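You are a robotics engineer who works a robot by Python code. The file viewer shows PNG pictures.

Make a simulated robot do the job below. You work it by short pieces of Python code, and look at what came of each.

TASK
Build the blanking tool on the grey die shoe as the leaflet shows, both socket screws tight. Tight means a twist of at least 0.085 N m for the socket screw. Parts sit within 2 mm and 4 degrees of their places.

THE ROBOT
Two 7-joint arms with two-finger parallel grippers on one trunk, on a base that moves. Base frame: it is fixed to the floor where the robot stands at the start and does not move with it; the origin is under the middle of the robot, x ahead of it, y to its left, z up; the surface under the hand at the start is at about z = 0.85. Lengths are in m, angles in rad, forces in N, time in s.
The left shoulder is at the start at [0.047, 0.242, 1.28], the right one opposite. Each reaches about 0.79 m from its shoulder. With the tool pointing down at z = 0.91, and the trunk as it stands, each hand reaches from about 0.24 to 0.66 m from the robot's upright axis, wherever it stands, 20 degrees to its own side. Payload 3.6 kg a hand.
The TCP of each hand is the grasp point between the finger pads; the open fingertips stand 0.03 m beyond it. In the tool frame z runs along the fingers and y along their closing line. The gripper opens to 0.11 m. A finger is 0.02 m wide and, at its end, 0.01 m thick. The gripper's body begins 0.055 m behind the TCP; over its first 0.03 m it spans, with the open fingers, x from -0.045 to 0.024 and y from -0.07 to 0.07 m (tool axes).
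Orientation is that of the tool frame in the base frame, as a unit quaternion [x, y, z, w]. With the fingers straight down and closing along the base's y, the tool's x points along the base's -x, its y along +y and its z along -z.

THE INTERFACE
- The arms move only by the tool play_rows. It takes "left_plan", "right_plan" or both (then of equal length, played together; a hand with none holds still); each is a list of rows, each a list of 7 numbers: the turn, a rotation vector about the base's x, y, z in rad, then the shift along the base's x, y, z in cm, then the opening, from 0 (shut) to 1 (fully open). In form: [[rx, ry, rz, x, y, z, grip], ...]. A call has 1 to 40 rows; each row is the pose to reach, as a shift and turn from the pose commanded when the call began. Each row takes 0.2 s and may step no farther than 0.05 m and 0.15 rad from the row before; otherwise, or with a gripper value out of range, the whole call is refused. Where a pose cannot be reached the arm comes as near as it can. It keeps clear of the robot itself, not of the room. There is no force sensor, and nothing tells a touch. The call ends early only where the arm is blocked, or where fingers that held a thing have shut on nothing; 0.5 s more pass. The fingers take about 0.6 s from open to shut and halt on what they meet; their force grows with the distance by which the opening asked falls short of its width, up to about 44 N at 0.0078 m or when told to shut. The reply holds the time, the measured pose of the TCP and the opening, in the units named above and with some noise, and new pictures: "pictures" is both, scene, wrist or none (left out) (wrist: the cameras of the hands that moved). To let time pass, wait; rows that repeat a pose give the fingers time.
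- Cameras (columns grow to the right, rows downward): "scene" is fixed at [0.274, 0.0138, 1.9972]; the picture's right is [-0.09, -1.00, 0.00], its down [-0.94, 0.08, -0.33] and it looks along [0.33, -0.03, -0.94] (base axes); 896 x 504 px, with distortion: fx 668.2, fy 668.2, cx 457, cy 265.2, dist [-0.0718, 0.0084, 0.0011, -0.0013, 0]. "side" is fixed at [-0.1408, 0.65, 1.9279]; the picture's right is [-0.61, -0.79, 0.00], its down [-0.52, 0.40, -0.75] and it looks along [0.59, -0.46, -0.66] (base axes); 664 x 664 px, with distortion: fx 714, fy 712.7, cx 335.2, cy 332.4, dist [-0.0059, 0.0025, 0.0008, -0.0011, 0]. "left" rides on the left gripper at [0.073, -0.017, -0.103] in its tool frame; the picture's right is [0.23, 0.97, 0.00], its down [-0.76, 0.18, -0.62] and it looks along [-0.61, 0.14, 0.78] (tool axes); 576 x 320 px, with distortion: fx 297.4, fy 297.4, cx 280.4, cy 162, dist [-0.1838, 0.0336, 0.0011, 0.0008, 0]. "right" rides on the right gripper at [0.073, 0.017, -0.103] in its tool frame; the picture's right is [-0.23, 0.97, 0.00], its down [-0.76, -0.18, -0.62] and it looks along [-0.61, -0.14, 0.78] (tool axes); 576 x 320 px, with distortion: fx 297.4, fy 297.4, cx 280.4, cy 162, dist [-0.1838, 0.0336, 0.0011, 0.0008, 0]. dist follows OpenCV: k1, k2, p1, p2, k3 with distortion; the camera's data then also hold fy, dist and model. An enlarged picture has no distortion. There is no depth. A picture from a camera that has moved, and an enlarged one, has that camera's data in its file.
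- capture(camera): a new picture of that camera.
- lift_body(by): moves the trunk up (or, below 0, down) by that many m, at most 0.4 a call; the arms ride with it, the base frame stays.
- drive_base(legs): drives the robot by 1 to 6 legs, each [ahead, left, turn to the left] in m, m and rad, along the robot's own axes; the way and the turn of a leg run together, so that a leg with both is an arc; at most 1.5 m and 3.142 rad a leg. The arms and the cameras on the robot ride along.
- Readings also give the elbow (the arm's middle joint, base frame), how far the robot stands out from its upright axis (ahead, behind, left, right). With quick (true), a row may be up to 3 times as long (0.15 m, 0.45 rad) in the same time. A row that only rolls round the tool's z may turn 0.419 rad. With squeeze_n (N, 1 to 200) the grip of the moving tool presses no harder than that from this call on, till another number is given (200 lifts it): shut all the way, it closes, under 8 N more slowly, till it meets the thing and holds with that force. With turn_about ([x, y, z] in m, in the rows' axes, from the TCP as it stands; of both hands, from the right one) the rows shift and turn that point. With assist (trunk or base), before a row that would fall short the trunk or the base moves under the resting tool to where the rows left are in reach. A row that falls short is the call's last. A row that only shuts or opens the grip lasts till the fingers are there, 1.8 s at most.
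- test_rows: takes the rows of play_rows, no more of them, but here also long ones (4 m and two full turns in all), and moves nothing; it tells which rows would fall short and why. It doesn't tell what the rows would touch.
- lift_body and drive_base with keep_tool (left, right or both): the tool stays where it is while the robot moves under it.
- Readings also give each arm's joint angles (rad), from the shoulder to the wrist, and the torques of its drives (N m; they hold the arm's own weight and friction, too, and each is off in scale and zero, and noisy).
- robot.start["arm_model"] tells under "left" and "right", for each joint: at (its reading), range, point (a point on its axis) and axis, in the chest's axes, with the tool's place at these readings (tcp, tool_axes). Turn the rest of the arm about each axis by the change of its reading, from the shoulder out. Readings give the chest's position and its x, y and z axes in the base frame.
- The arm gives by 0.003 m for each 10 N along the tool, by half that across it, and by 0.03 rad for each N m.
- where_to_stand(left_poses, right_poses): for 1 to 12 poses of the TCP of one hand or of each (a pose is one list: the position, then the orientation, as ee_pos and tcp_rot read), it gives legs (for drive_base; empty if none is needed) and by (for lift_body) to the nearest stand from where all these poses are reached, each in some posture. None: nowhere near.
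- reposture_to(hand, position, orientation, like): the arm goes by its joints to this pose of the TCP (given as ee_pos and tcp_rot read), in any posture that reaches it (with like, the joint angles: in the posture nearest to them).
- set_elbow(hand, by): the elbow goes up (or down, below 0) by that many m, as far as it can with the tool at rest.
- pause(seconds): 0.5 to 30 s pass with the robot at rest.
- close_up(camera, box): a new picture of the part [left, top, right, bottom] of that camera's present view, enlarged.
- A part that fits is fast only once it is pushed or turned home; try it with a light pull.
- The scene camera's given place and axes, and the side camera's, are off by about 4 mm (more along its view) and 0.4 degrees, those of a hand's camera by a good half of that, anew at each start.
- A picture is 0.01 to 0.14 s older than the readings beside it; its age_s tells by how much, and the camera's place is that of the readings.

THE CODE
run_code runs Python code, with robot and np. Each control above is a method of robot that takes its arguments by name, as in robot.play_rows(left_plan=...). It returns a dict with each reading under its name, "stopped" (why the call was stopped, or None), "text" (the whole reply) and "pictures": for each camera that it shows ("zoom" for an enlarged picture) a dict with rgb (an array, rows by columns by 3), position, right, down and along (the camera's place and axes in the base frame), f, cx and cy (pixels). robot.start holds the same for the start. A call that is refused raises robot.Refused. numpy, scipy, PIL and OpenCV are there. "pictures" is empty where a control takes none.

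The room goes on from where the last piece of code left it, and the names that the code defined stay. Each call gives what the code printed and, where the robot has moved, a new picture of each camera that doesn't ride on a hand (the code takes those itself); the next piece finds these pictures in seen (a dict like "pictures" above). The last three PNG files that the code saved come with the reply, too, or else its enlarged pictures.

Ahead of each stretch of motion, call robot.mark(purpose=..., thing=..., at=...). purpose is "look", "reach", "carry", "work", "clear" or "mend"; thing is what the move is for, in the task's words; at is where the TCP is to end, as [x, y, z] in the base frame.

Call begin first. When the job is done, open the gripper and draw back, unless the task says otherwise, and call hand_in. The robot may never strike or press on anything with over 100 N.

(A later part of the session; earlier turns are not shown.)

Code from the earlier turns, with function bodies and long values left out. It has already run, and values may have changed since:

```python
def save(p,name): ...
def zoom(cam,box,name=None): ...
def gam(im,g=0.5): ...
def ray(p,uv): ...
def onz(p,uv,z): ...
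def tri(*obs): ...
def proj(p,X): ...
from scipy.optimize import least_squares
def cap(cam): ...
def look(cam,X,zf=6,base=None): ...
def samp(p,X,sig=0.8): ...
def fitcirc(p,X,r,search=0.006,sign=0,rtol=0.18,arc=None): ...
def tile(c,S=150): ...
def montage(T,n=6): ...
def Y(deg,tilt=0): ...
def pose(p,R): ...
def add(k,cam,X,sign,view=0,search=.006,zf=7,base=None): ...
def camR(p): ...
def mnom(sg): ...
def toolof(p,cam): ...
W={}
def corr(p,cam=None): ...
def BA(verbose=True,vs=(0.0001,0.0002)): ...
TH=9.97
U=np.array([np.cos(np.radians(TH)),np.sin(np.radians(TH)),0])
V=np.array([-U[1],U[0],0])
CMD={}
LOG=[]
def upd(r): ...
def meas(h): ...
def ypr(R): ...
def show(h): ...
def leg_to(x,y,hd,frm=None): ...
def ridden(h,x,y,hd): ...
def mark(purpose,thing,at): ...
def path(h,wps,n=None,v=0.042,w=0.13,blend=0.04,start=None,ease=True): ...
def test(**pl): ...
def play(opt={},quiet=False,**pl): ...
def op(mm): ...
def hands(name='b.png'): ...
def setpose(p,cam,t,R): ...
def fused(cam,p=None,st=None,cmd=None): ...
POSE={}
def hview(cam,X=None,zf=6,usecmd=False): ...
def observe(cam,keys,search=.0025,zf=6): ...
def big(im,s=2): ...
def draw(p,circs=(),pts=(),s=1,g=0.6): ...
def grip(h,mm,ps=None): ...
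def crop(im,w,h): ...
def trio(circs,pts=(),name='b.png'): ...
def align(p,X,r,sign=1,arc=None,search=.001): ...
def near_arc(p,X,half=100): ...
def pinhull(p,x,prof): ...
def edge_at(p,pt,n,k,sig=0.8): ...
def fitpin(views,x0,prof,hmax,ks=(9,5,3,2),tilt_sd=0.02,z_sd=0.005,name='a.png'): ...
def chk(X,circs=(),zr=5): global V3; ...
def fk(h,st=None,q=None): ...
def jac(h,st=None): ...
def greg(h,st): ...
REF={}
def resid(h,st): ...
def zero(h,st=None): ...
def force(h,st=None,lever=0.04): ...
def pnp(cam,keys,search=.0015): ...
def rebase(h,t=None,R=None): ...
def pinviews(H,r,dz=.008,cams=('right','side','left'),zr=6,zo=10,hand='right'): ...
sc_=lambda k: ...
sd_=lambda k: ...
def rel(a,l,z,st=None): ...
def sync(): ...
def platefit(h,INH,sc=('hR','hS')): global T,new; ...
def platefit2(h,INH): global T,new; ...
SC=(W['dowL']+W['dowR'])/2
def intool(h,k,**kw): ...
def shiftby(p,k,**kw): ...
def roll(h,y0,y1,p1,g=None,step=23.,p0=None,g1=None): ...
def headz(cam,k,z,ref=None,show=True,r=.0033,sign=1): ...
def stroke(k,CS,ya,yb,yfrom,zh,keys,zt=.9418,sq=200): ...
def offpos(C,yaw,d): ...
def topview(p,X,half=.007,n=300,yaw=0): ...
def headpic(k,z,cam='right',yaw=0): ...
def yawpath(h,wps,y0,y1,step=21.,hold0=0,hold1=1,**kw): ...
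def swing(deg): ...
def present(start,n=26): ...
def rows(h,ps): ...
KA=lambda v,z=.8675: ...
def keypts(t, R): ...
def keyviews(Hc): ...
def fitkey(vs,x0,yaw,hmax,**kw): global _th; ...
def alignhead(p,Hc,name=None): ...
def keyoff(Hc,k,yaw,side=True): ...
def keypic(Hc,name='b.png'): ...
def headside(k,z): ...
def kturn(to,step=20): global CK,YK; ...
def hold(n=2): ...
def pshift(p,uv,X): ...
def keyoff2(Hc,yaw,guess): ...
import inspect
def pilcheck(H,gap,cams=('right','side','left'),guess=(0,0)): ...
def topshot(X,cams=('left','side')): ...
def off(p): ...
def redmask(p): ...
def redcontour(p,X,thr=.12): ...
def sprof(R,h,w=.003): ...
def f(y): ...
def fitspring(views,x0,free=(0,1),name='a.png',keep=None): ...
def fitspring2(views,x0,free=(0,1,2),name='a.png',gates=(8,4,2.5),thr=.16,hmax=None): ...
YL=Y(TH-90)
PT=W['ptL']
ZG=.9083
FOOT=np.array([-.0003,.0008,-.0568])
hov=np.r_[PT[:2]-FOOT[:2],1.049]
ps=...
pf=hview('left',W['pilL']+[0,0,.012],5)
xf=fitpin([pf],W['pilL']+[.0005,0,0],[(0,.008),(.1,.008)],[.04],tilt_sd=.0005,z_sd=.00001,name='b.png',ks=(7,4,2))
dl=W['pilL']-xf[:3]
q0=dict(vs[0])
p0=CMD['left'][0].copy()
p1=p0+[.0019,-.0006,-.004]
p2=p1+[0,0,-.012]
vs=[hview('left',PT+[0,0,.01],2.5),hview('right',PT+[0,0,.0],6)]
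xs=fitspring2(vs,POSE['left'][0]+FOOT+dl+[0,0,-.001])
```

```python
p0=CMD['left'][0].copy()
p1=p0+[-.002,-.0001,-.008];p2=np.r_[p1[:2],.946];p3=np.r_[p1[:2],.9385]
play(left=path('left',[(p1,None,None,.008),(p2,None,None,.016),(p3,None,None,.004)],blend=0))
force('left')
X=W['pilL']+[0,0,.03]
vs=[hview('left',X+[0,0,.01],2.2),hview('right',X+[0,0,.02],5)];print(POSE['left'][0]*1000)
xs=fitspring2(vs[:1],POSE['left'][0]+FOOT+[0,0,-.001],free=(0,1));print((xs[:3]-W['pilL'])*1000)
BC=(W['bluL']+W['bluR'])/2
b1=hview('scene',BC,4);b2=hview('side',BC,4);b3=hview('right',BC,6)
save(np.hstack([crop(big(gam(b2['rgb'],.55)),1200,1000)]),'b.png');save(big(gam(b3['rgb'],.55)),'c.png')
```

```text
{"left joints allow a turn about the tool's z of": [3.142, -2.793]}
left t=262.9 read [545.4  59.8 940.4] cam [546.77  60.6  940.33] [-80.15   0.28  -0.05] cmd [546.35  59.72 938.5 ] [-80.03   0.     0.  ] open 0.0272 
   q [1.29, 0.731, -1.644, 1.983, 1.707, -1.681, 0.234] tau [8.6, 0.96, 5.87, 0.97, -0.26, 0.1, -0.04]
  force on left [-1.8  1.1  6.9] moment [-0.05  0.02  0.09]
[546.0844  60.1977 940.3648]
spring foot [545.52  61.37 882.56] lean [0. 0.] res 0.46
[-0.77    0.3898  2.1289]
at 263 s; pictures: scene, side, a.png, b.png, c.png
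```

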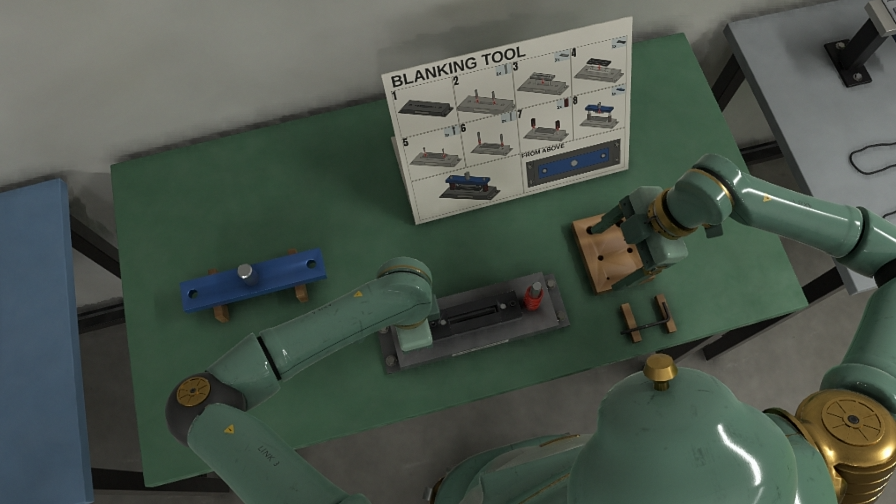

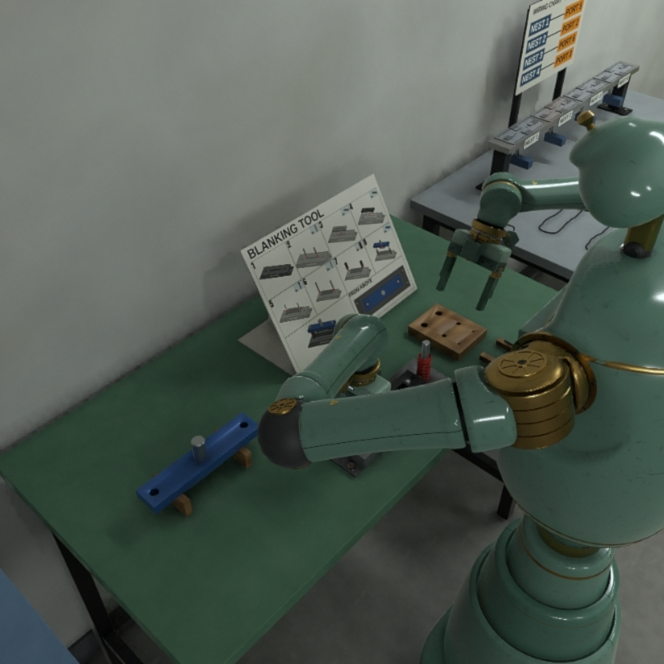

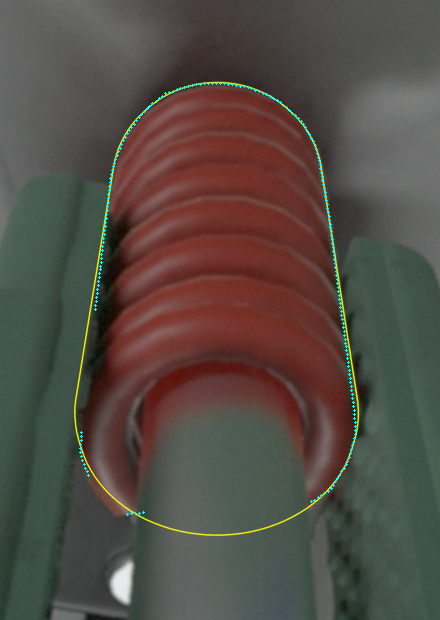

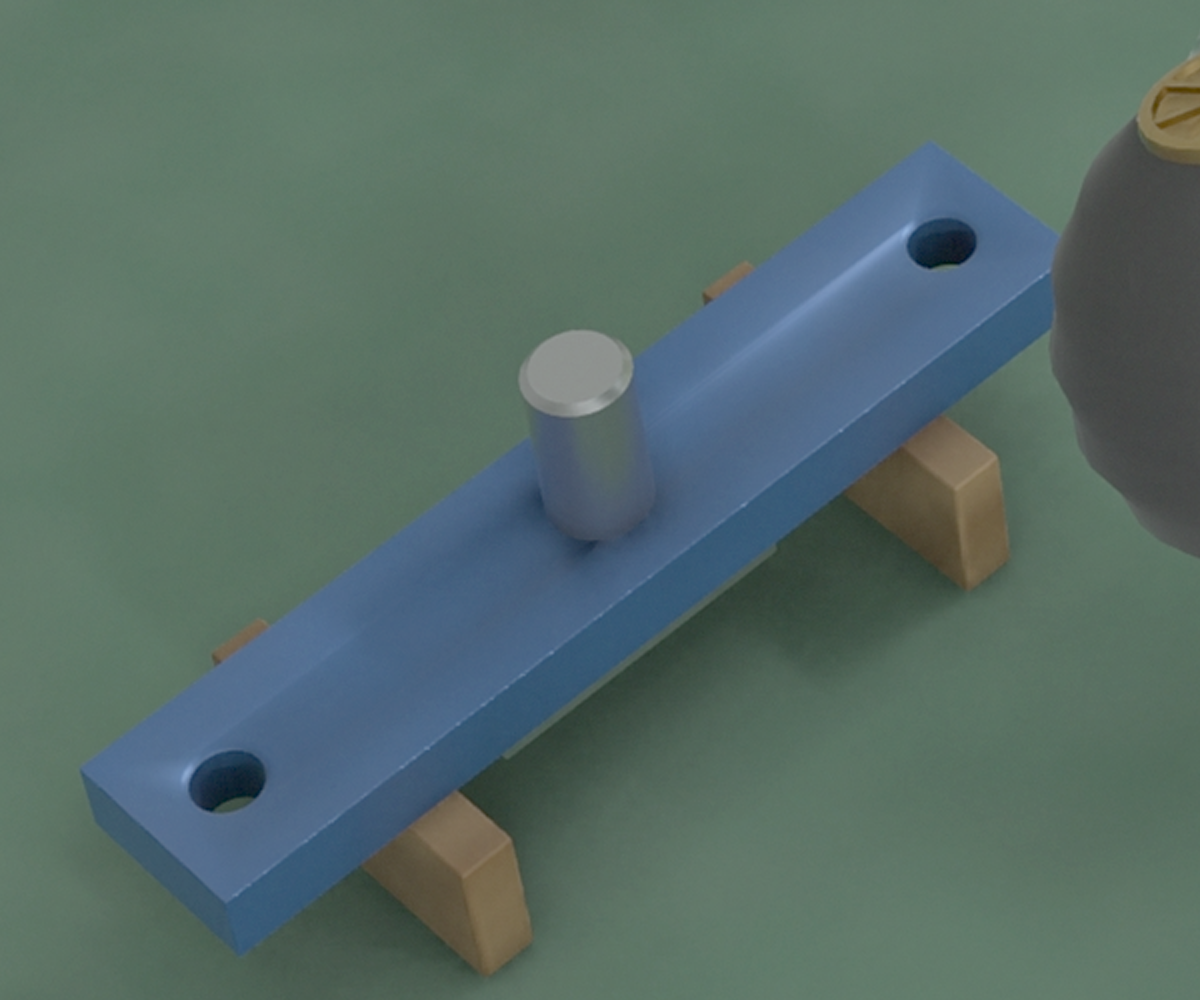

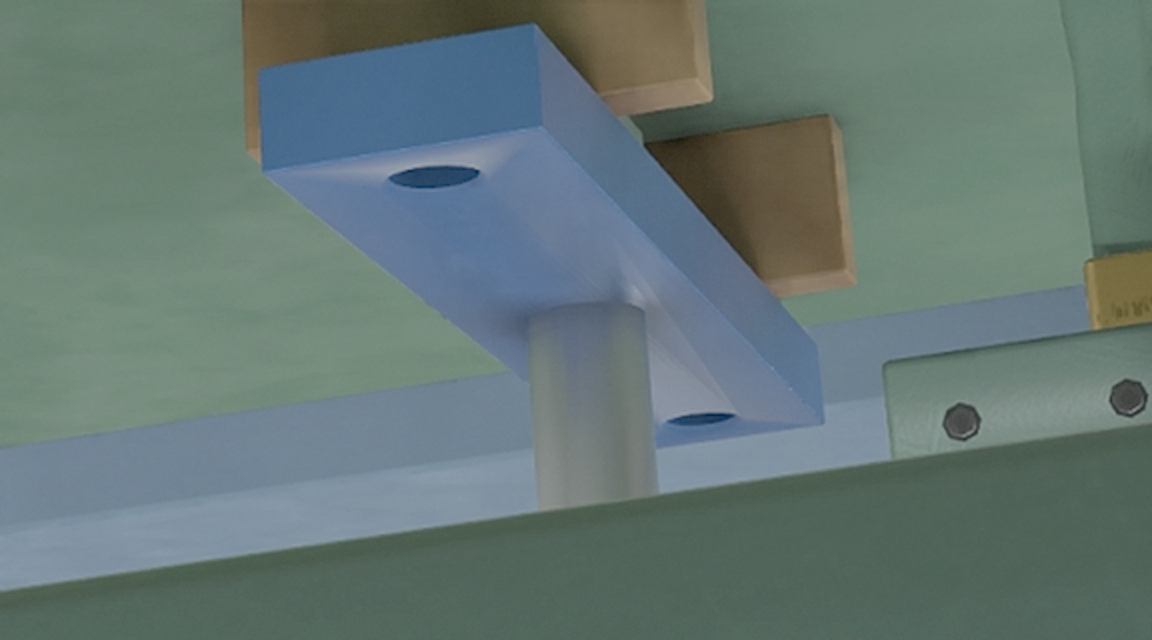

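```python
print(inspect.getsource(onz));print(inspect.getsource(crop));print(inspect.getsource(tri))
T=[];new=[]
obs={}
for c in('scene','side'): obs[c]=observe(c,['bluL','bluR','shank'])
for i,k in enumerate(['bluL','bluR','shank']):
    try: print(k,tri((obs['scene'][i]['p'],obs['scene'][i]['uv']),(obs['side'][i]['p'],obs['side'][i]['uv'])))
    except Exception as e: print(e)
for uv in[(81,769),(229,902),(931,141)]:
    q=(np.array(uv)+[64,164]+.5)/2-.5;X=onz(b2,q,.9056);print(uv,((X-BC)@U*1000).round(1),((X-BC)@V*1000).round(1))
print(type(LOG),len(LOG),type(LOG[0]))
import io,contextlib
keep=dict(REF)
for h in('left','right'):
    REF[h]=resid(h,LOG[1]);out=[]
    for st in LOG[:70]:
        try:
            with contextlib.redirect_stdout(io.StringIO()): w=force(h,st)
            out.append((round(st['time']),round(st[h+'_opening']*1000),round(st[h+'_ee_pos'][2]*1000),round(w[2],1)))
        except Exception as e: pass
    print(h,[tuple(map(float,o_)) for o_ in out if 40<o_[1]<75])
REF.update(keep)
```

```text
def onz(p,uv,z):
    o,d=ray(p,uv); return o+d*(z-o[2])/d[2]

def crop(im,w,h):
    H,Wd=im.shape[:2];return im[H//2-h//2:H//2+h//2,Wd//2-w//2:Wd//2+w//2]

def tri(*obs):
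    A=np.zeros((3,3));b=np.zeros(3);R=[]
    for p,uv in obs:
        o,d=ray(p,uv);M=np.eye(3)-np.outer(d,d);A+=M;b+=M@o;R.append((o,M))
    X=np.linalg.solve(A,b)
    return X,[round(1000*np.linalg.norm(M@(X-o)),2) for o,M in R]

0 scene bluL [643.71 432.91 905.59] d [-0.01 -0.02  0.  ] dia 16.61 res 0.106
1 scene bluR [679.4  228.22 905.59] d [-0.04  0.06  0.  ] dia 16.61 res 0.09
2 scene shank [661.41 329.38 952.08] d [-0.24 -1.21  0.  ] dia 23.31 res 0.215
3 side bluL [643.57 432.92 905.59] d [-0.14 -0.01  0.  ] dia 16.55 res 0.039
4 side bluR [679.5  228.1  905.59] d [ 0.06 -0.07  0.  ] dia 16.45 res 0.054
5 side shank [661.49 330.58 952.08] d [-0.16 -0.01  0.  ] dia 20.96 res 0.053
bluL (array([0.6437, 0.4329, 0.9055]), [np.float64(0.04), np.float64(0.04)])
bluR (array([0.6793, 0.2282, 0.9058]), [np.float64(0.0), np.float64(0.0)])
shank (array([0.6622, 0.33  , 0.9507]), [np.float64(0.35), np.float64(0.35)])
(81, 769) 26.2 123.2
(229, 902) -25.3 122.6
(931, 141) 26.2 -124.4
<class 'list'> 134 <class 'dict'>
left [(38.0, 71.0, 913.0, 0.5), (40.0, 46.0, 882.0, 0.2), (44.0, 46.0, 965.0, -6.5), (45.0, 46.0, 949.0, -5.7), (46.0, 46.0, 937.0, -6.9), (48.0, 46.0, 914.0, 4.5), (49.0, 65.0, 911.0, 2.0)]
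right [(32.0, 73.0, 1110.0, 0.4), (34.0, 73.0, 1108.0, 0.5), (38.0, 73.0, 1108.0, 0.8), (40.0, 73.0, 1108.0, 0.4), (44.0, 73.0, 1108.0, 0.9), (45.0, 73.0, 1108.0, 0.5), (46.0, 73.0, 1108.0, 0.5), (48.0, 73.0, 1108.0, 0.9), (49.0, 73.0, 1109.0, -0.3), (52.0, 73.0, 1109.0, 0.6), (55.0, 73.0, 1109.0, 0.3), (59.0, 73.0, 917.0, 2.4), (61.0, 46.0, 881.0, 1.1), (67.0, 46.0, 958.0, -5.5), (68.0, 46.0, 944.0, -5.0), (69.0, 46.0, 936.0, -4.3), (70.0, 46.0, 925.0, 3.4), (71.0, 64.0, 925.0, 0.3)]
at 263 s; pictures: 1603_zoom.png, 1605_zoom.png, 1607_zoom.png
```

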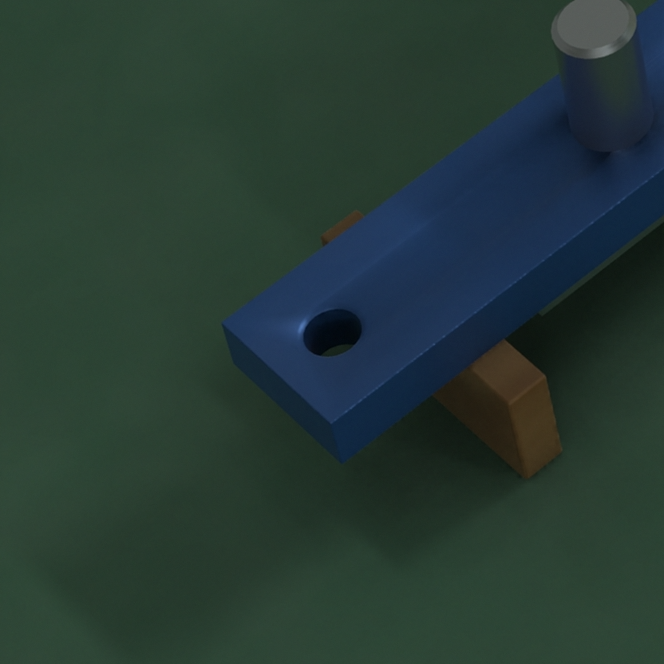

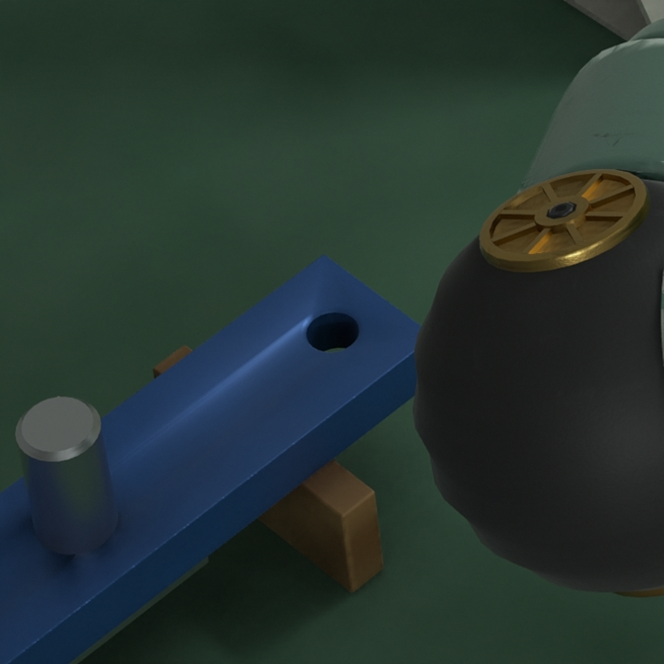

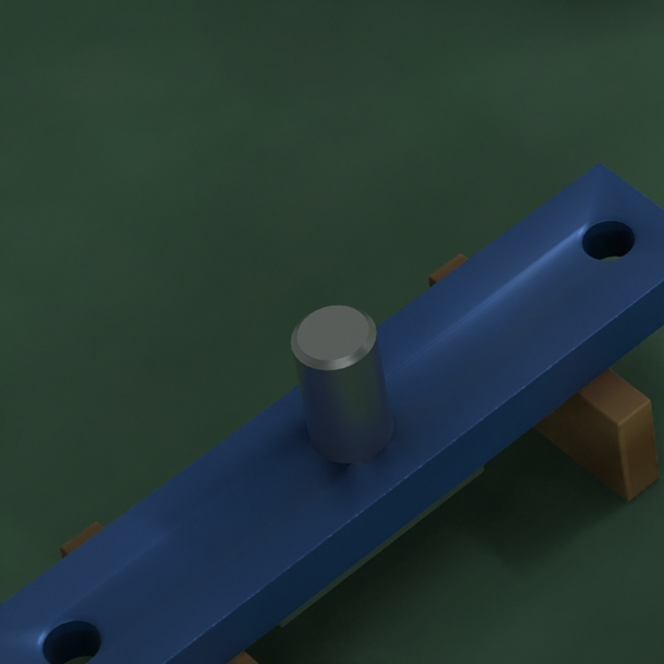

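```python
bv=W['bluL']-W['bluR'];BYAW=np.degrees(np.arctan2(bv[1],bv[0]))-90;print(BYAW,TH)
YB=Y(BYAW)
p0=CMD['left'][0].copy();GB=BC+[0,0,.0335]
hov=BC+[0,0,.093]
ps=path('left',[(p0+[0,0,.10],None,op(50),.03),(hov+[0,0,.03],YB,None),(hov,None,None,.02)],blend=.025)
tst=ps+path('left',[(GB,None,None),(GB+[0,0,.15],None,None),(np.r_[SC[:2],1.09],None,None),(np.r_[SC[:2],.99],None,None)],start=(hov,YB))
r=test(left=tst)
if 'every row' in r['text']:
    mark('clear','left spring',p0+[0,0,.1])
    play(left=[(p0+[0,0,.001],YL,op(50))],opt=dict(squeeze_n=200),quiet=True)
    ps=path('left',[(p0+[0,0,.10],None,op(50),.03),(hov+[0,0,.03],YB,None),(hov,None,None,.02)],blend=.025)
    mark('reach','blue punch holder',GB)
    play(left=ps)
    T=[];new=[]
    cs=observe('left',['bluL','bluR','shank'],search=.004);print(POSE['left'][0]*1000)
    save(big(draw(hview('left'),[(W['bluL'],.0083),(W['bluR'],.0083),(W['shank'],.0105)])),'a.png')
```

```text
9.896812971151377 9.97
35 rows: every row is in reach
{"left joints allow a turn about the tool's z of": [3.142, -2.793]}
{"left joints allow a turn about the tool's z of": [3.84, -2.269]}
left t=267.5 read [661.4 330.9 997.5] cam [661.21 331.57 999.06] [ 9.98  0.25 -0.09] cmd [661.57 330.55 998.59] [9.9 0.  0. ] open 0.0503 
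   q [1.485, 0.876, -1.607, 1.15, 2.04, -1.656, 0.782] tau [13.23, 1.99, 5.6, 0.34, -0.05, 0.0, 0.15]
0 left bluL [643.33 433.03 905.59] d [-0.38  0.11  0.  ] dia 16.57 res 0.032
1 left bluR [678.98 227.91 905.59] d [-0.45 -0.26  0.  ] dia 16.65 res 0.035
2 left shank [661.71 330.7  952.08] d [0.06 0.11 0.  ] dia 21.74 res 0.146
[661.3027 331.233  998.2789]
at 268 s; pictures: scene, side, a.png
```

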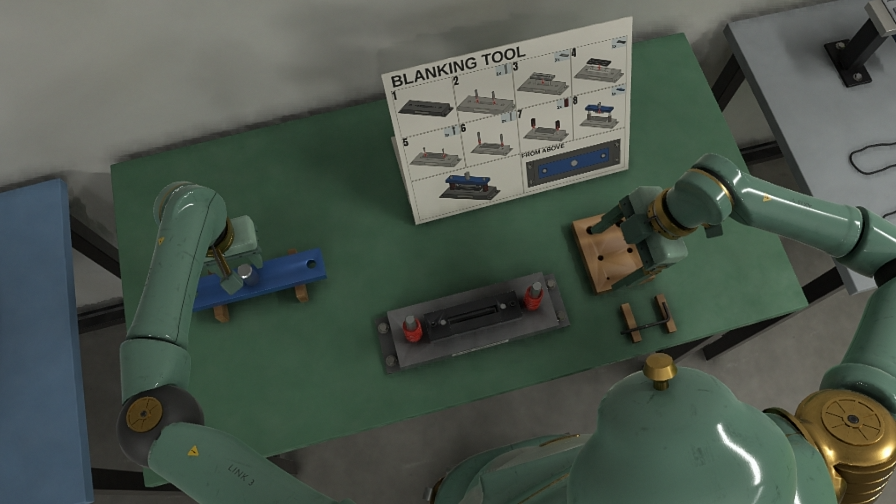

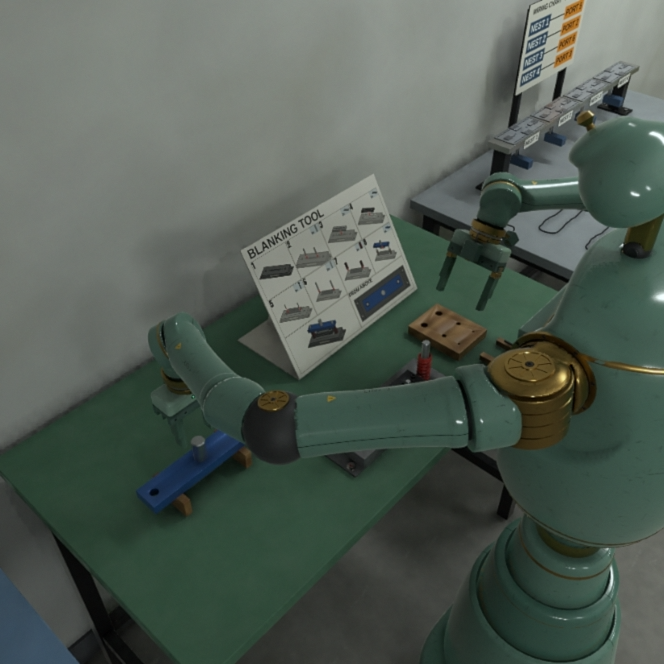

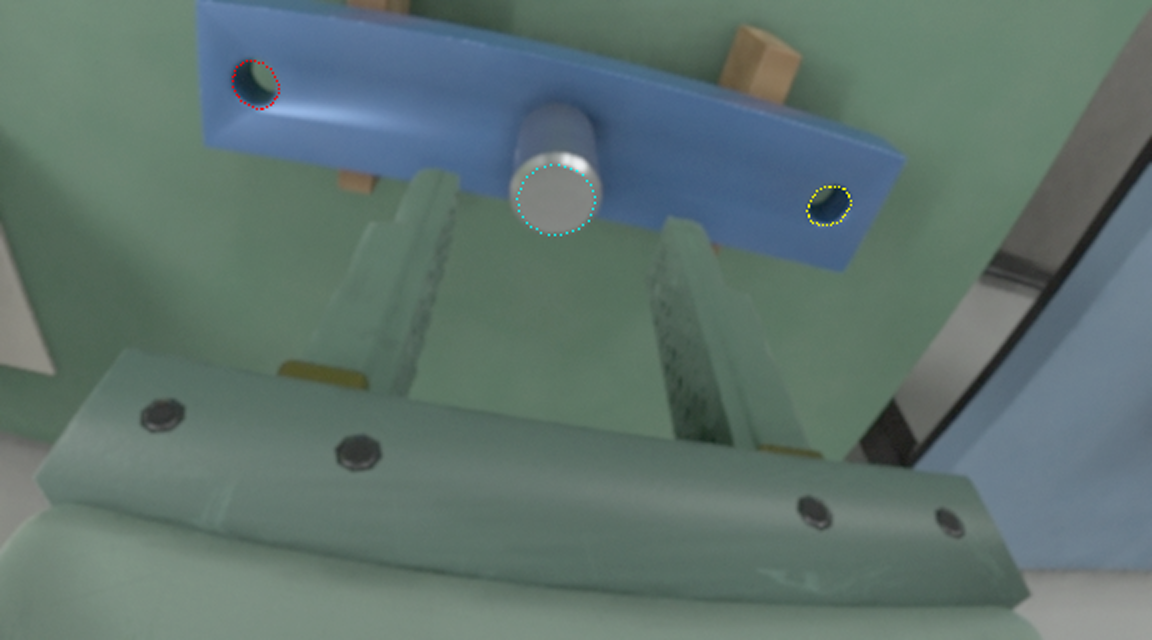

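```python
g=CMD['left'][0]+[0,-.0004,0];g[2]=BC[2]+.0355
play(left=path('left',[(g,None,op(40),.022)]))
T=[];new=[]
cs=observe('left',['bluL','bluR'],search=.004);print(POSE['left'][0]*1000)
d=(cs[0]['X']+cs[1]['X'])/2-POSE['left'][0];print(d*1000)
save(big(draw(hview('left'),[(W['bluL'],.0083),(W['bluR'],.0083),(W['shank'],.0105)])),'a.png')
T=[];new=[]
for c in('scene','side','right'): observe(c,['ptL','ptR'])
save(np.hstack(T),'b.png')
```

```text
{"left joints allow a turn about the tool's z of": [3.665, -2.618]}
left t=268.7 read [661.  332.5 939.9] cam [661.34 331.98 940.73] [ 9.94 -0.14 -0.18] cmd [661.57 330.15 941.09] [9.9 0.  0. ] open 0.0412 
   q [1.365, 0.833, -1.593, 1.07, 1.957, -1.515, 0.691] tau [13.49, 2.94, 5.79, -0.04, 0.0, 0.01, 0.03]
0 left bluL [644.68 433.11 905.59] d [0.97 0.18 0.  ] dia 16.44 res 0.031
1 left bluR [680.75 228.69 905.59] d [1.31 0.53 0.  ] dia 16.55 res 0.031
[661.1714 332.2383 940.314 ]
[  1.5431  -1.3371 -34.7265]
0 scene ptL [546.12  61.27 980.44] d [-0.03  0.05  0.  ] dia 12.78 res 0.043
1 scene ptR [ 581.97 -143.54  980.43] d [-0.04  0.    0.  ] dia 12.76 res 0.04
2 side ptL [546.36  62.17 980.44] d [0.21 0.95 0.  ] dia 12.6 res 0.264
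3 side ptR [ 582.   -143.52  980.43] d [-0.01  0.02  0.  ] dia 12.97 res 0.081
4 right ptL [545.79  59.34 980.44] d [-0.36 -1.88  0.  ] dia 12.67 res 0.276
5 right ptR [ 581.39 -143.54  980.43] d [-0.62 -0.    0.  ] dia 12.7 res 0.048
at 269 s; pictures: scene, side, a.png, b.png
```

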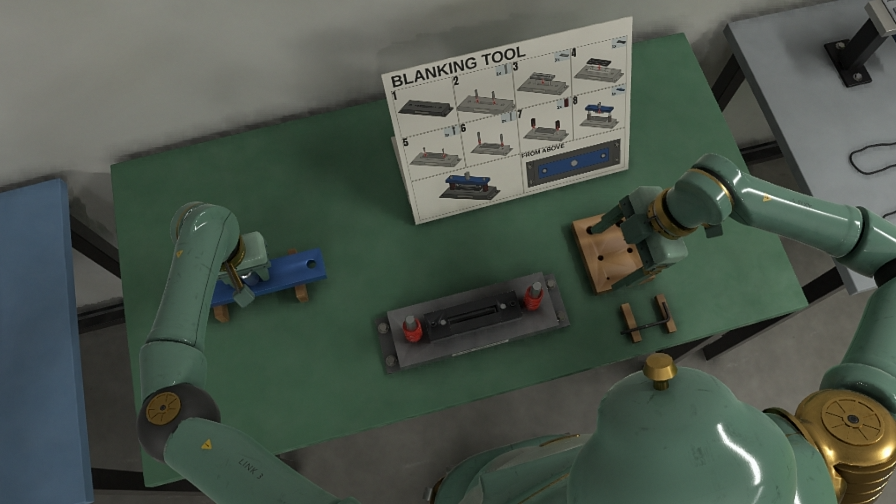

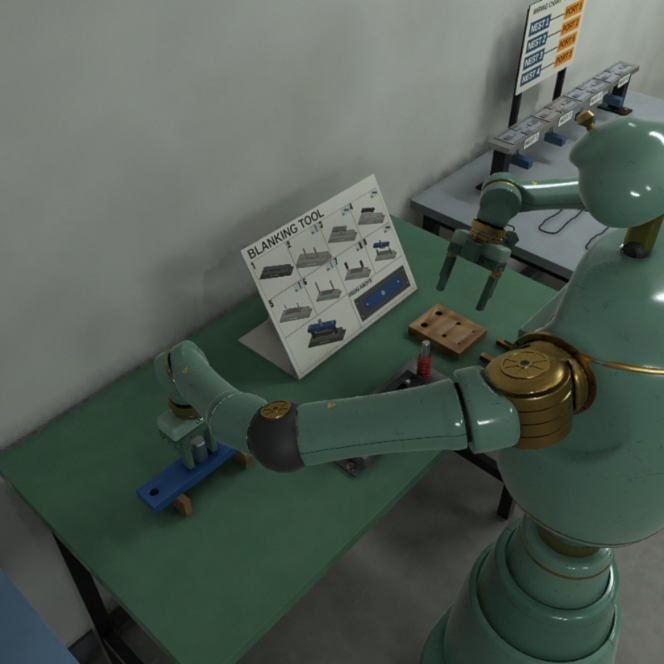

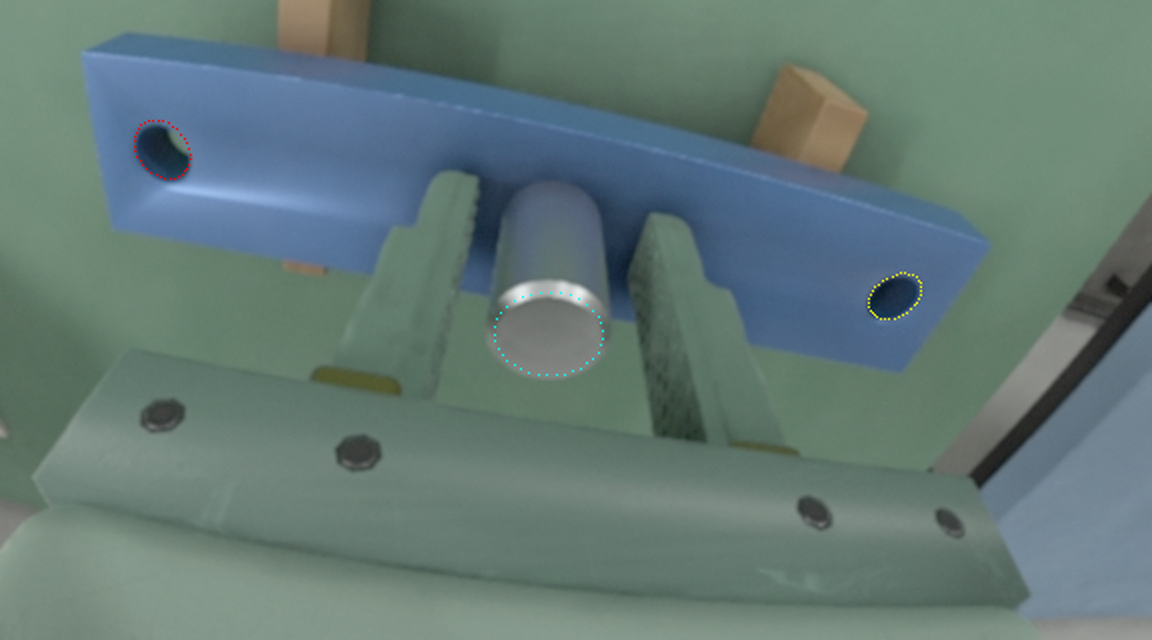

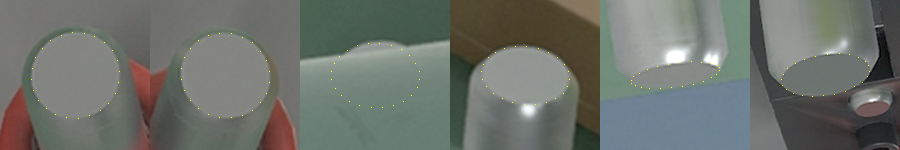

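```python
g=CMD['left'][0]+[.0009,-.0008,0]
zero('left')
play(left=[(g,YB,op(34)),(g,YB,0.0)],opt=dict(squeeze_n=200))
force('left')
def inhand(guess=None,search=.003):
    """both holes of the held holder in the tool frame (plate plane normal to tool z, spacing 207.9)"""
    b=hview('left');t,R=POSE['left'];G=guess if guess is not None else np.array([[0,.104,.035],[0,-.104,.035]]);rays=[];TT=[]
    for g_ in G:
        X=t+R.apply(g_);p=hview('left',X,5);c=fitcirc(p,X,.0083,sign=0,search=search);o_,d_=ray(p,c['uv']);rays.append((R.inv().apply(o_-t),R.inv().apply(d_)));TT.append(tile(c));print('   dia',round(c['r']*2000,2),'res',round(c['res'],3))
    at=lambda z:np.array([o_+d_*(z-o_[2])/d_[2] for o_,d_ in rays])
    z=least_squares(lambda z:(np.linalg.norm(np.diff(at(z[0]),axis=0))-.2079)*1e3,[.035],x_scale=1e-3).x[0];P=at(z)
    print('in hand',(P*1000).round(2).tolist(),'yaw',np.degrees(np.arctan2(P[0,0]-P[1,0],P[0,1]-P[1,1])).round(2));save(np.hstack([big(t_) for t_ in TT]),'c.png');return P
IH=inhand()
mark('carry','blue punch holder',[SC[0],SC[1],.997])
play(left=path('left',[(g+[0,0,.022],None,None,.006)]))
force('left');IH=inhand(IH)
save(np.hstack([gam(hview('side',BC,4)['rgb'],.55)]),'a.png');save(big(gam(hview('right',BC,5)['rgb'],.55)),'b.png')
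```

```text
{"left joints allow a turn about the tool's z of": [3.665, -2.618]}
left t=269.8 read [660.2 331.  940.2] cam [660.32 331.75 941.38] [10.05 -0.07 -0.03] cmd [662.47 329.35 941.09] [9.9 0.  0. ] open 0.0247 
   q [1.367, 0.831, -1.593, 1.07, 1.957, -1.517, 0.695] tau [15.42, 0.46, 6.51, 1.3, 0.36, 0.33, 0.02]
  force on left [-1.6  3.6 -2.4] moment [-0.42 -0.15  0.02]
   dia 16.51 res 0.032
   dia 16.53 res 0.031
in hand [[-1.63, 104.09, 34.8], [-1.16, -103.8, 34.8]] yaw -0.13
{"left joints allow a turn about the tool's z of": [3.84, -2.269]}
left t=271.3 read [662.2 329.8 961.8] cam [662.67 330.53 962.02] [10.03  0.03 -0.13] cmd [662.47 329.35 963.09] [9.9 0.  0. ] open 0.0247 
   q [1.405, 0.848, -1.588, 1.108, 1.981, -1.574, 0.737] tau [18.42, 2.33, 9.15, 0.07, 0.22, -0.02, -0.03]
  force on left [ -0.1   0.6 -10.8] moment [ 0.08 -0.16  0.06]
   dia 16.45 res 0.049
   dia 16.55 res 0.029
in hand [[-1.63, 103.98, 34.83], [-1.18, -103.92, 34.83]] yaw -0.12
at 271 s; pictures: scene, side, c.png, a.png, b.png
```

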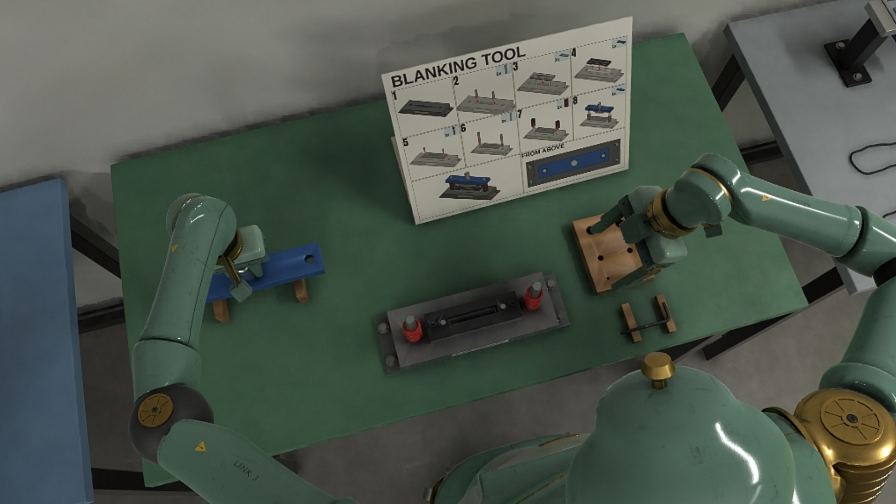

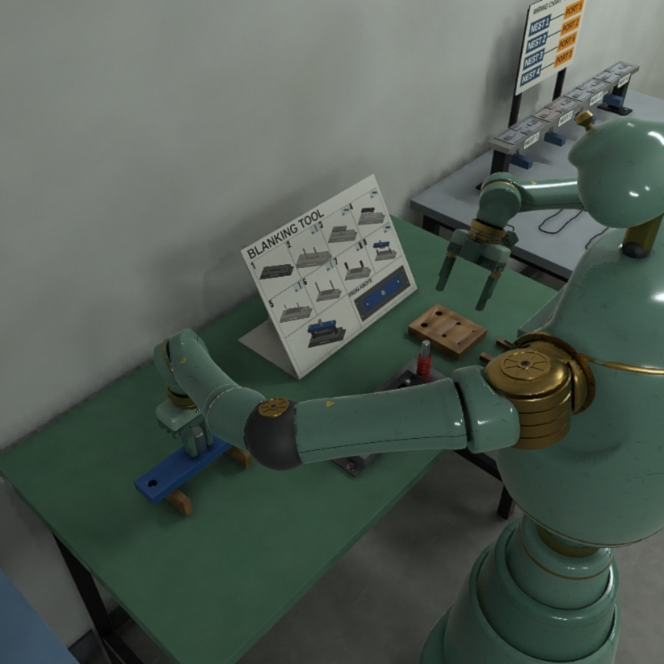

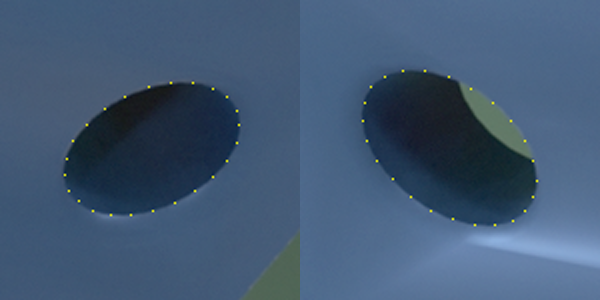

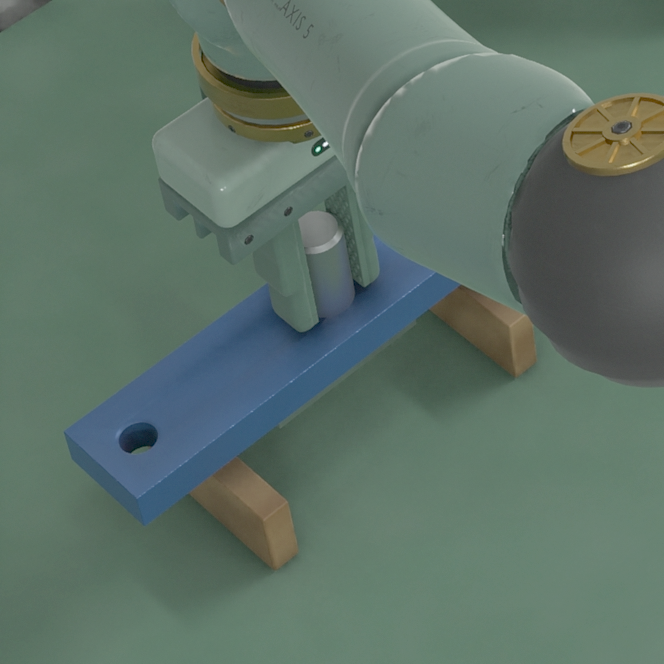

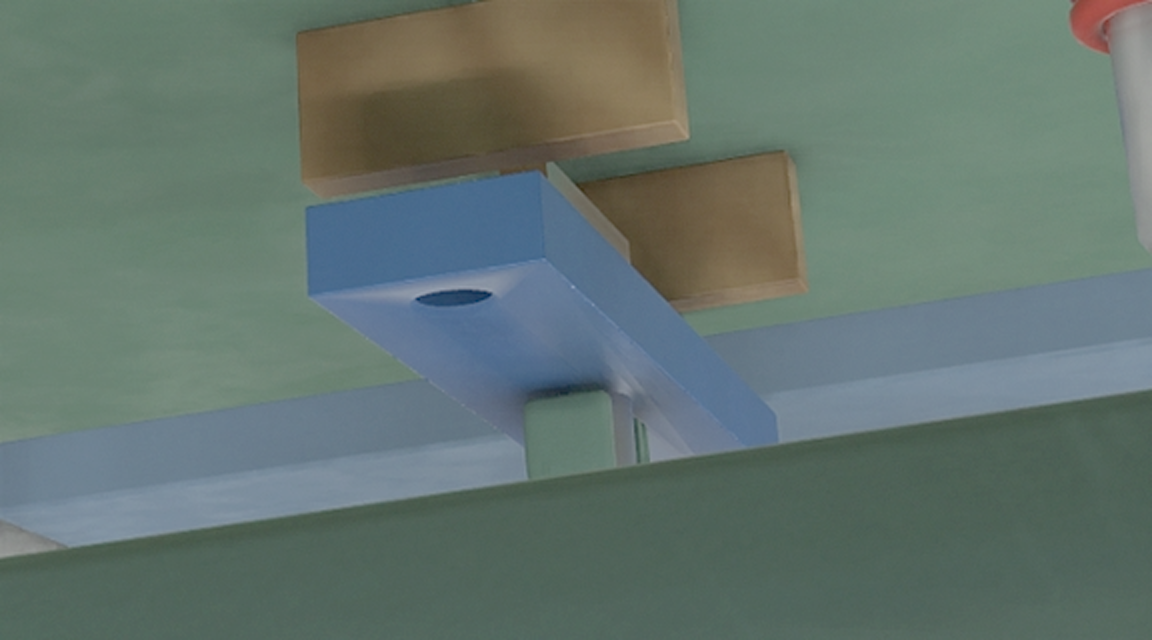

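```python
PM=(W['ptL']+W['ptR'])/2;pv=W['ptL']-W['ptR']
def goal(IH,gap):
    v=Y(0).apply(IH[0]-IH[1]);yaw=np.degrees(np.arctan2(pv[1],pv[0])-np.arctan2(v[1],v[0]));R=Y(yaw)
    return PM+[0,0,.020+gap]-R.apply(IH.mean(0)),R,yaw
tg,RB,yaw=goal(IH,.009);print(tg,yaw)
p0=CMD['left'][0].copy()
ps=path('left',[(p0+[0,0,.035],None,None,.02),(np.r_[p0[:2]*.8+tg[:2]*.2,1.10],None,None,.035),(np.r_[tg[:2],1.095],RB,None,.038),(tg+[0,0,.012],None,None,.02),(tg,None,None,.006)],blend=.03)
print(np.array([q[0] for q in ps]).round(3))
r=test(left=ps)
if 'every row' in r['text']:
    play(left=ps)
    IH=inhand(IH);t,R=POSE['left'];HW=t+R.apply(IH);print((HW-[W['ptL'],W['ptR']])*1000)
    save(np.vstack([big(draw(hview(c),[(W['ptL'],.0065),(W['ptR'],.0065),(HW[0],.0083),(HW[1],.0083)])) for c in('left','right')]),'a.png')
```

```text
[ 0.5627 -0.0414  1.0443] 10.057404473885205
[[ 0.662  0.329  0.973]
 [ 0.662  0.329  0.991]
 [ 0.659  0.316  1.016]
 [ 0.654  0.297  1.043]
 [ 0.649  0.278  1.069]
 [ 0.643  0.255  1.092]
 [ 0.634  0.222  1.099]
 [ 0.624  0.187  1.099]
 [ 0.615  0.153  1.098]
 [ 0.606  0.118  1.098]
 [ 0.596  0.083  1.097]
 [ 0.587  0.049  1.097]
 [ 0.578  0.014  1.096]
 [ 0.568 -0.021  1.095]
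 [ 0.563 -0.041  1.082]
 [ 0.563 -0.041  1.064]
 [ 0.563 -0.041  1.053]
 [ 0.563 -0.041  1.047]
 [ 0.563 -0.041  1.044]]
19 rows: every row is in reach
{"left joints allow a turn about the tool's z of": [5.585, -1.571]}
left t=276.0 read [ 561.2  -40.7 1043.2] cam [ 562.11  -40.98 1044.93] [10.17 -0.04 -0.06] cmd [ 562.71  -41.44 1044.26] [10.06  0.    0.  ] open 0.0247 
   q [1.716, 0.421, -1.798, 1.96, 2.04, -1.63, 2.028] tau [15.75, 0.64, 10.09, 0.33, 0.04, -0.1, 0.0]
   dia 16.48 res 0.034
   dia 16.52 res 0.031
in hand [[-1.64, 103.94, 34.81], [-1.24, -103.96, 34.81]] yaw -0.11
[[-1.2223  0.5186 28.7505]
 [-0.6923  0.5882 28.8904]]
at 276 s; pictures: scene, side, c.png, a.png
```

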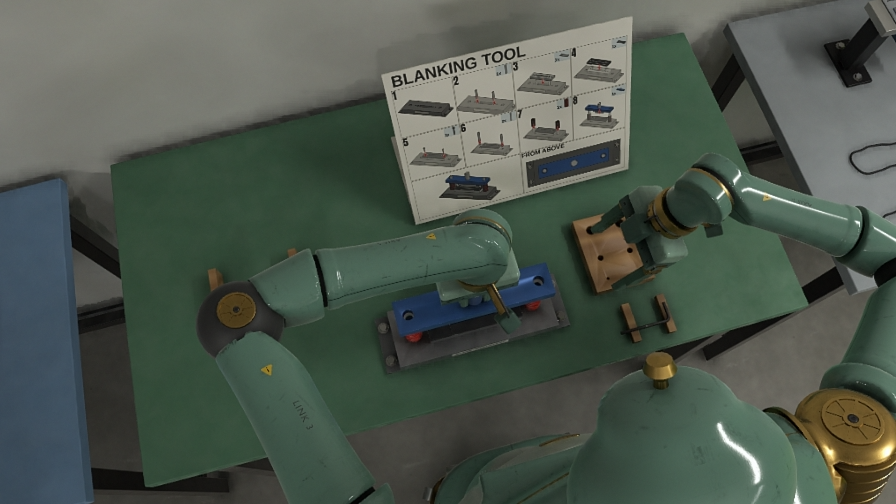

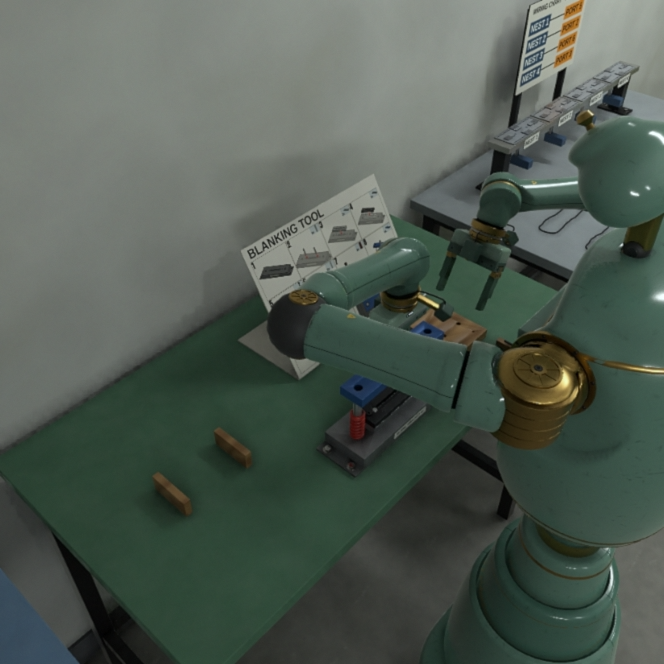

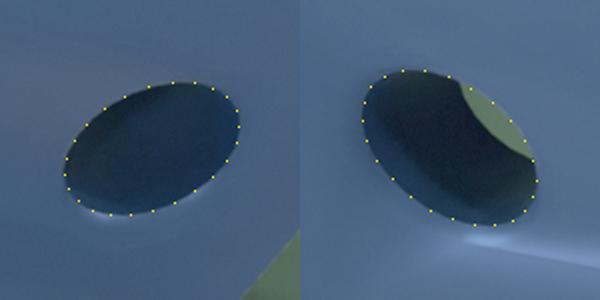

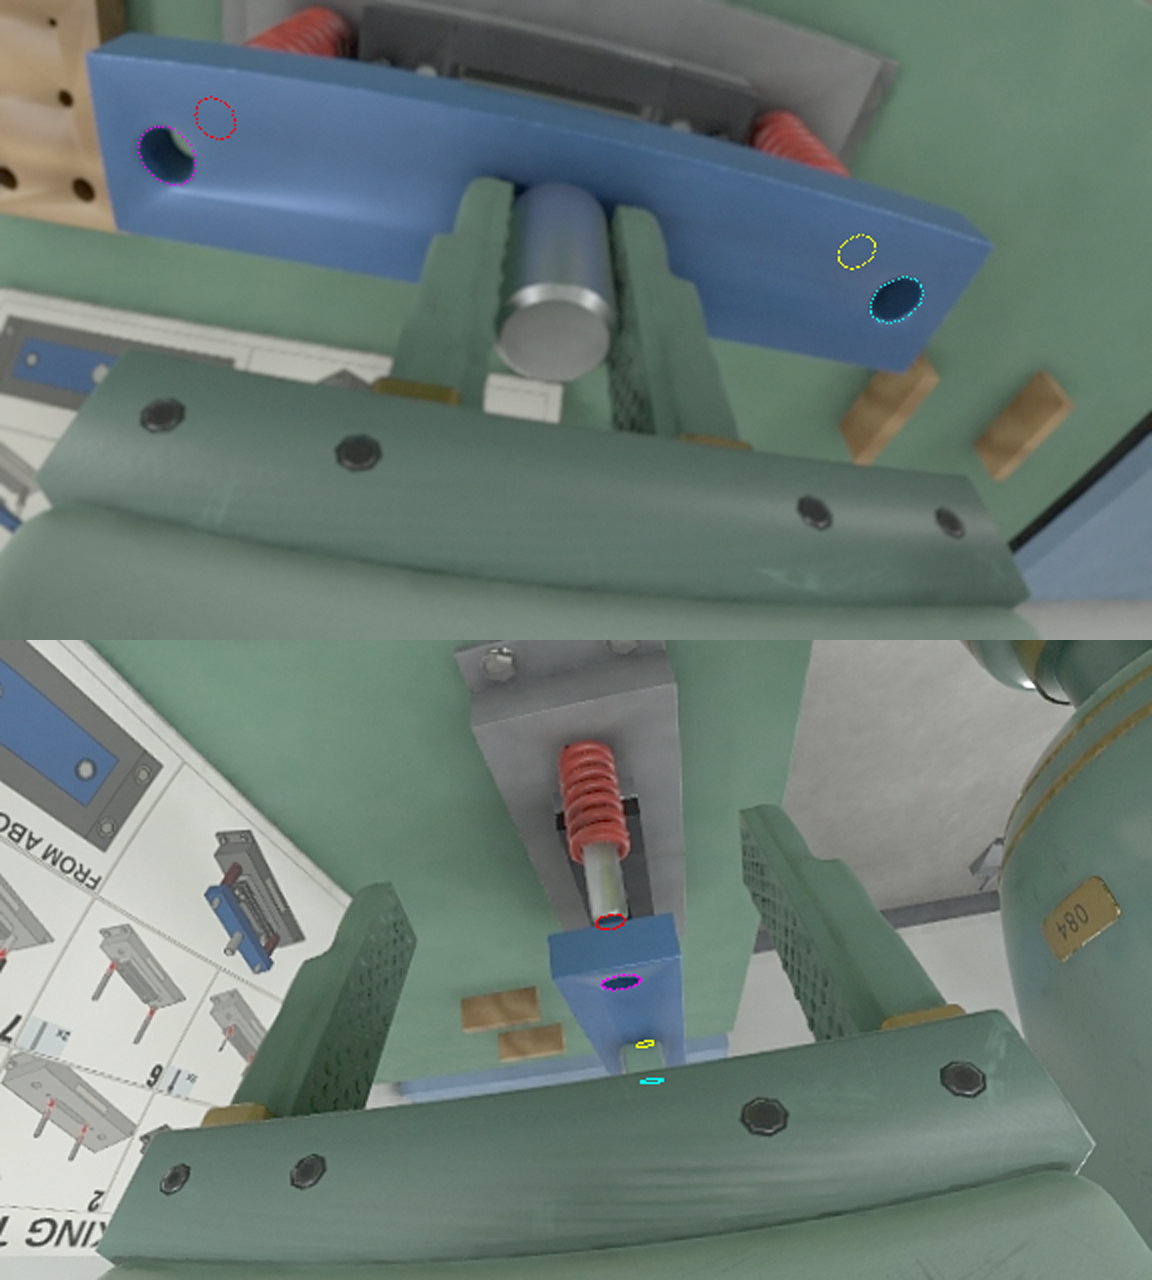

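```python
def holes(name='a.png'):
    hview('left');t,R=POSE['left'];HW=t+R.apply(IH);out=[];ims=[]
    for X,k in zip(HW,('ptL','ptR')):
        ob=[]
        for c in('scene','side'):
            p=hview(c,X,10);cc=fitcirc(p,X,.0083,sign=0,search=.003,rtol=.08);ob.append((p,cc['uv']));ims.append(crop(draw(p,[(cc['X'],cc['r']),(W[k],.0064)],s=2),340,340))
            print('  ',k,c,((cc['X']-W[k])*1000).round(2),round(cc['r']*2000,2),round(cc['res'],3))
        Q,e=tri(*ob);out.append(Q);print(k,'hole - pillar',((Q-W[k])*1000).round(2),e)
    save(np.hstack(ims),name);print('pose',(t*1000).round(2),'cmd',(CMD['left'][0]*1000).round(2));return np.array(out)
Q=holes()
```

```text
ptL scene [-0.83  0.57 28.75] 16.65 0.026
   ptL side [-0.74  0.24 28.75] 16.57 0.028
ptL hole - pillar [-0.99  0.52 29.16] [np.float64(0.05), np.float64(0.05)]
   ptR scene [-0.51  0.62 28.89] 16.64 0.03
   ptR side [-0.36  0.4  28.89] 16.5 0.05
ptR hole - pillar [-0.6   0.67 29.19] [np.float64(0.0), np.float64(0.0)]
pose [ 561.65  -40.84 1044.07] cmd [ 562.71  -41.44 1044.26]
at 276 s; pictures: a.png
```

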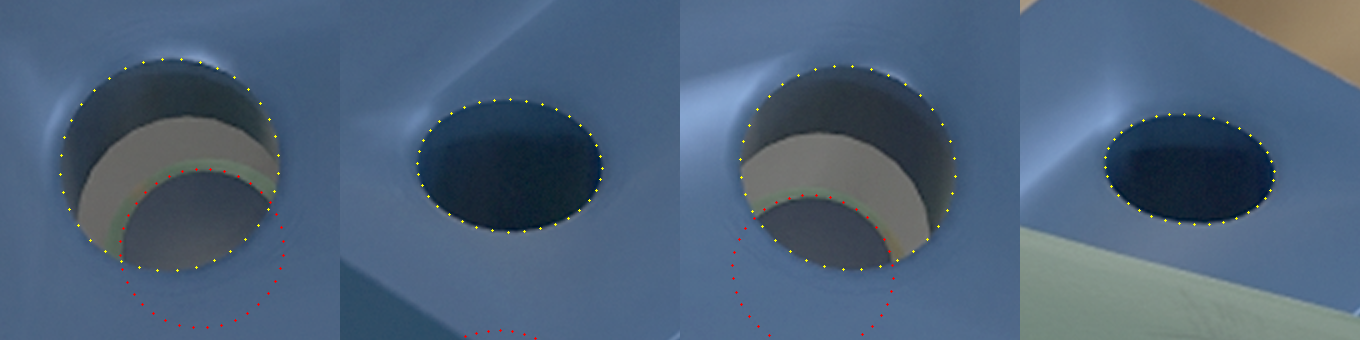

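```python
p0=CMD['left'][0].copy()
play(left=path('left',[(p0+[.0002,-.0003,-.008],None,None,.004)]))
zero('left')
Q=holes()
```

```text
{"left joints allow a turn about the tool's z of": [5.585, -1.047]}
left t=277.0 read [ 562.4  -41.4 1034.7] cam [ 562.99  -40.05 1036.89] [10.14  0.02  0.04] cmd [ 562.91  -41.74 1036.26] [10.06  0.    0.  ] open 0.0247 
   q [1.698, 0.419, -1.805, 1.953, 2.016, -1.62, 2.025] tau [15.29, 0.18, 10.06, 0.1, 0.12, -0.08, 0.03]
   ptL scene [-0.19  0.49 20.57] 16.66 0.022
   ptL side [ 0.09 -0.03 20.57] 16.54 0.04
ptL hole - pillar [-0.41  0.44 21.28] [np.float64(0.03), np.float64(0.03)]
   ptR scene [ 0.31  0.46 20.53] 16.68 0.033
   ptR side [ 0.69 -0.02 20.53] 16.48 0.059
ptR hole - pillar [ 0.11  0.58 21.25] [np.float64(0.02), np.float64(0.02)]
pose [ 562.7   -40.73 1035.79] cmd [ 562.91  -41.74 1036.26]
at 277 s; pictures: scene, side, a.png
```

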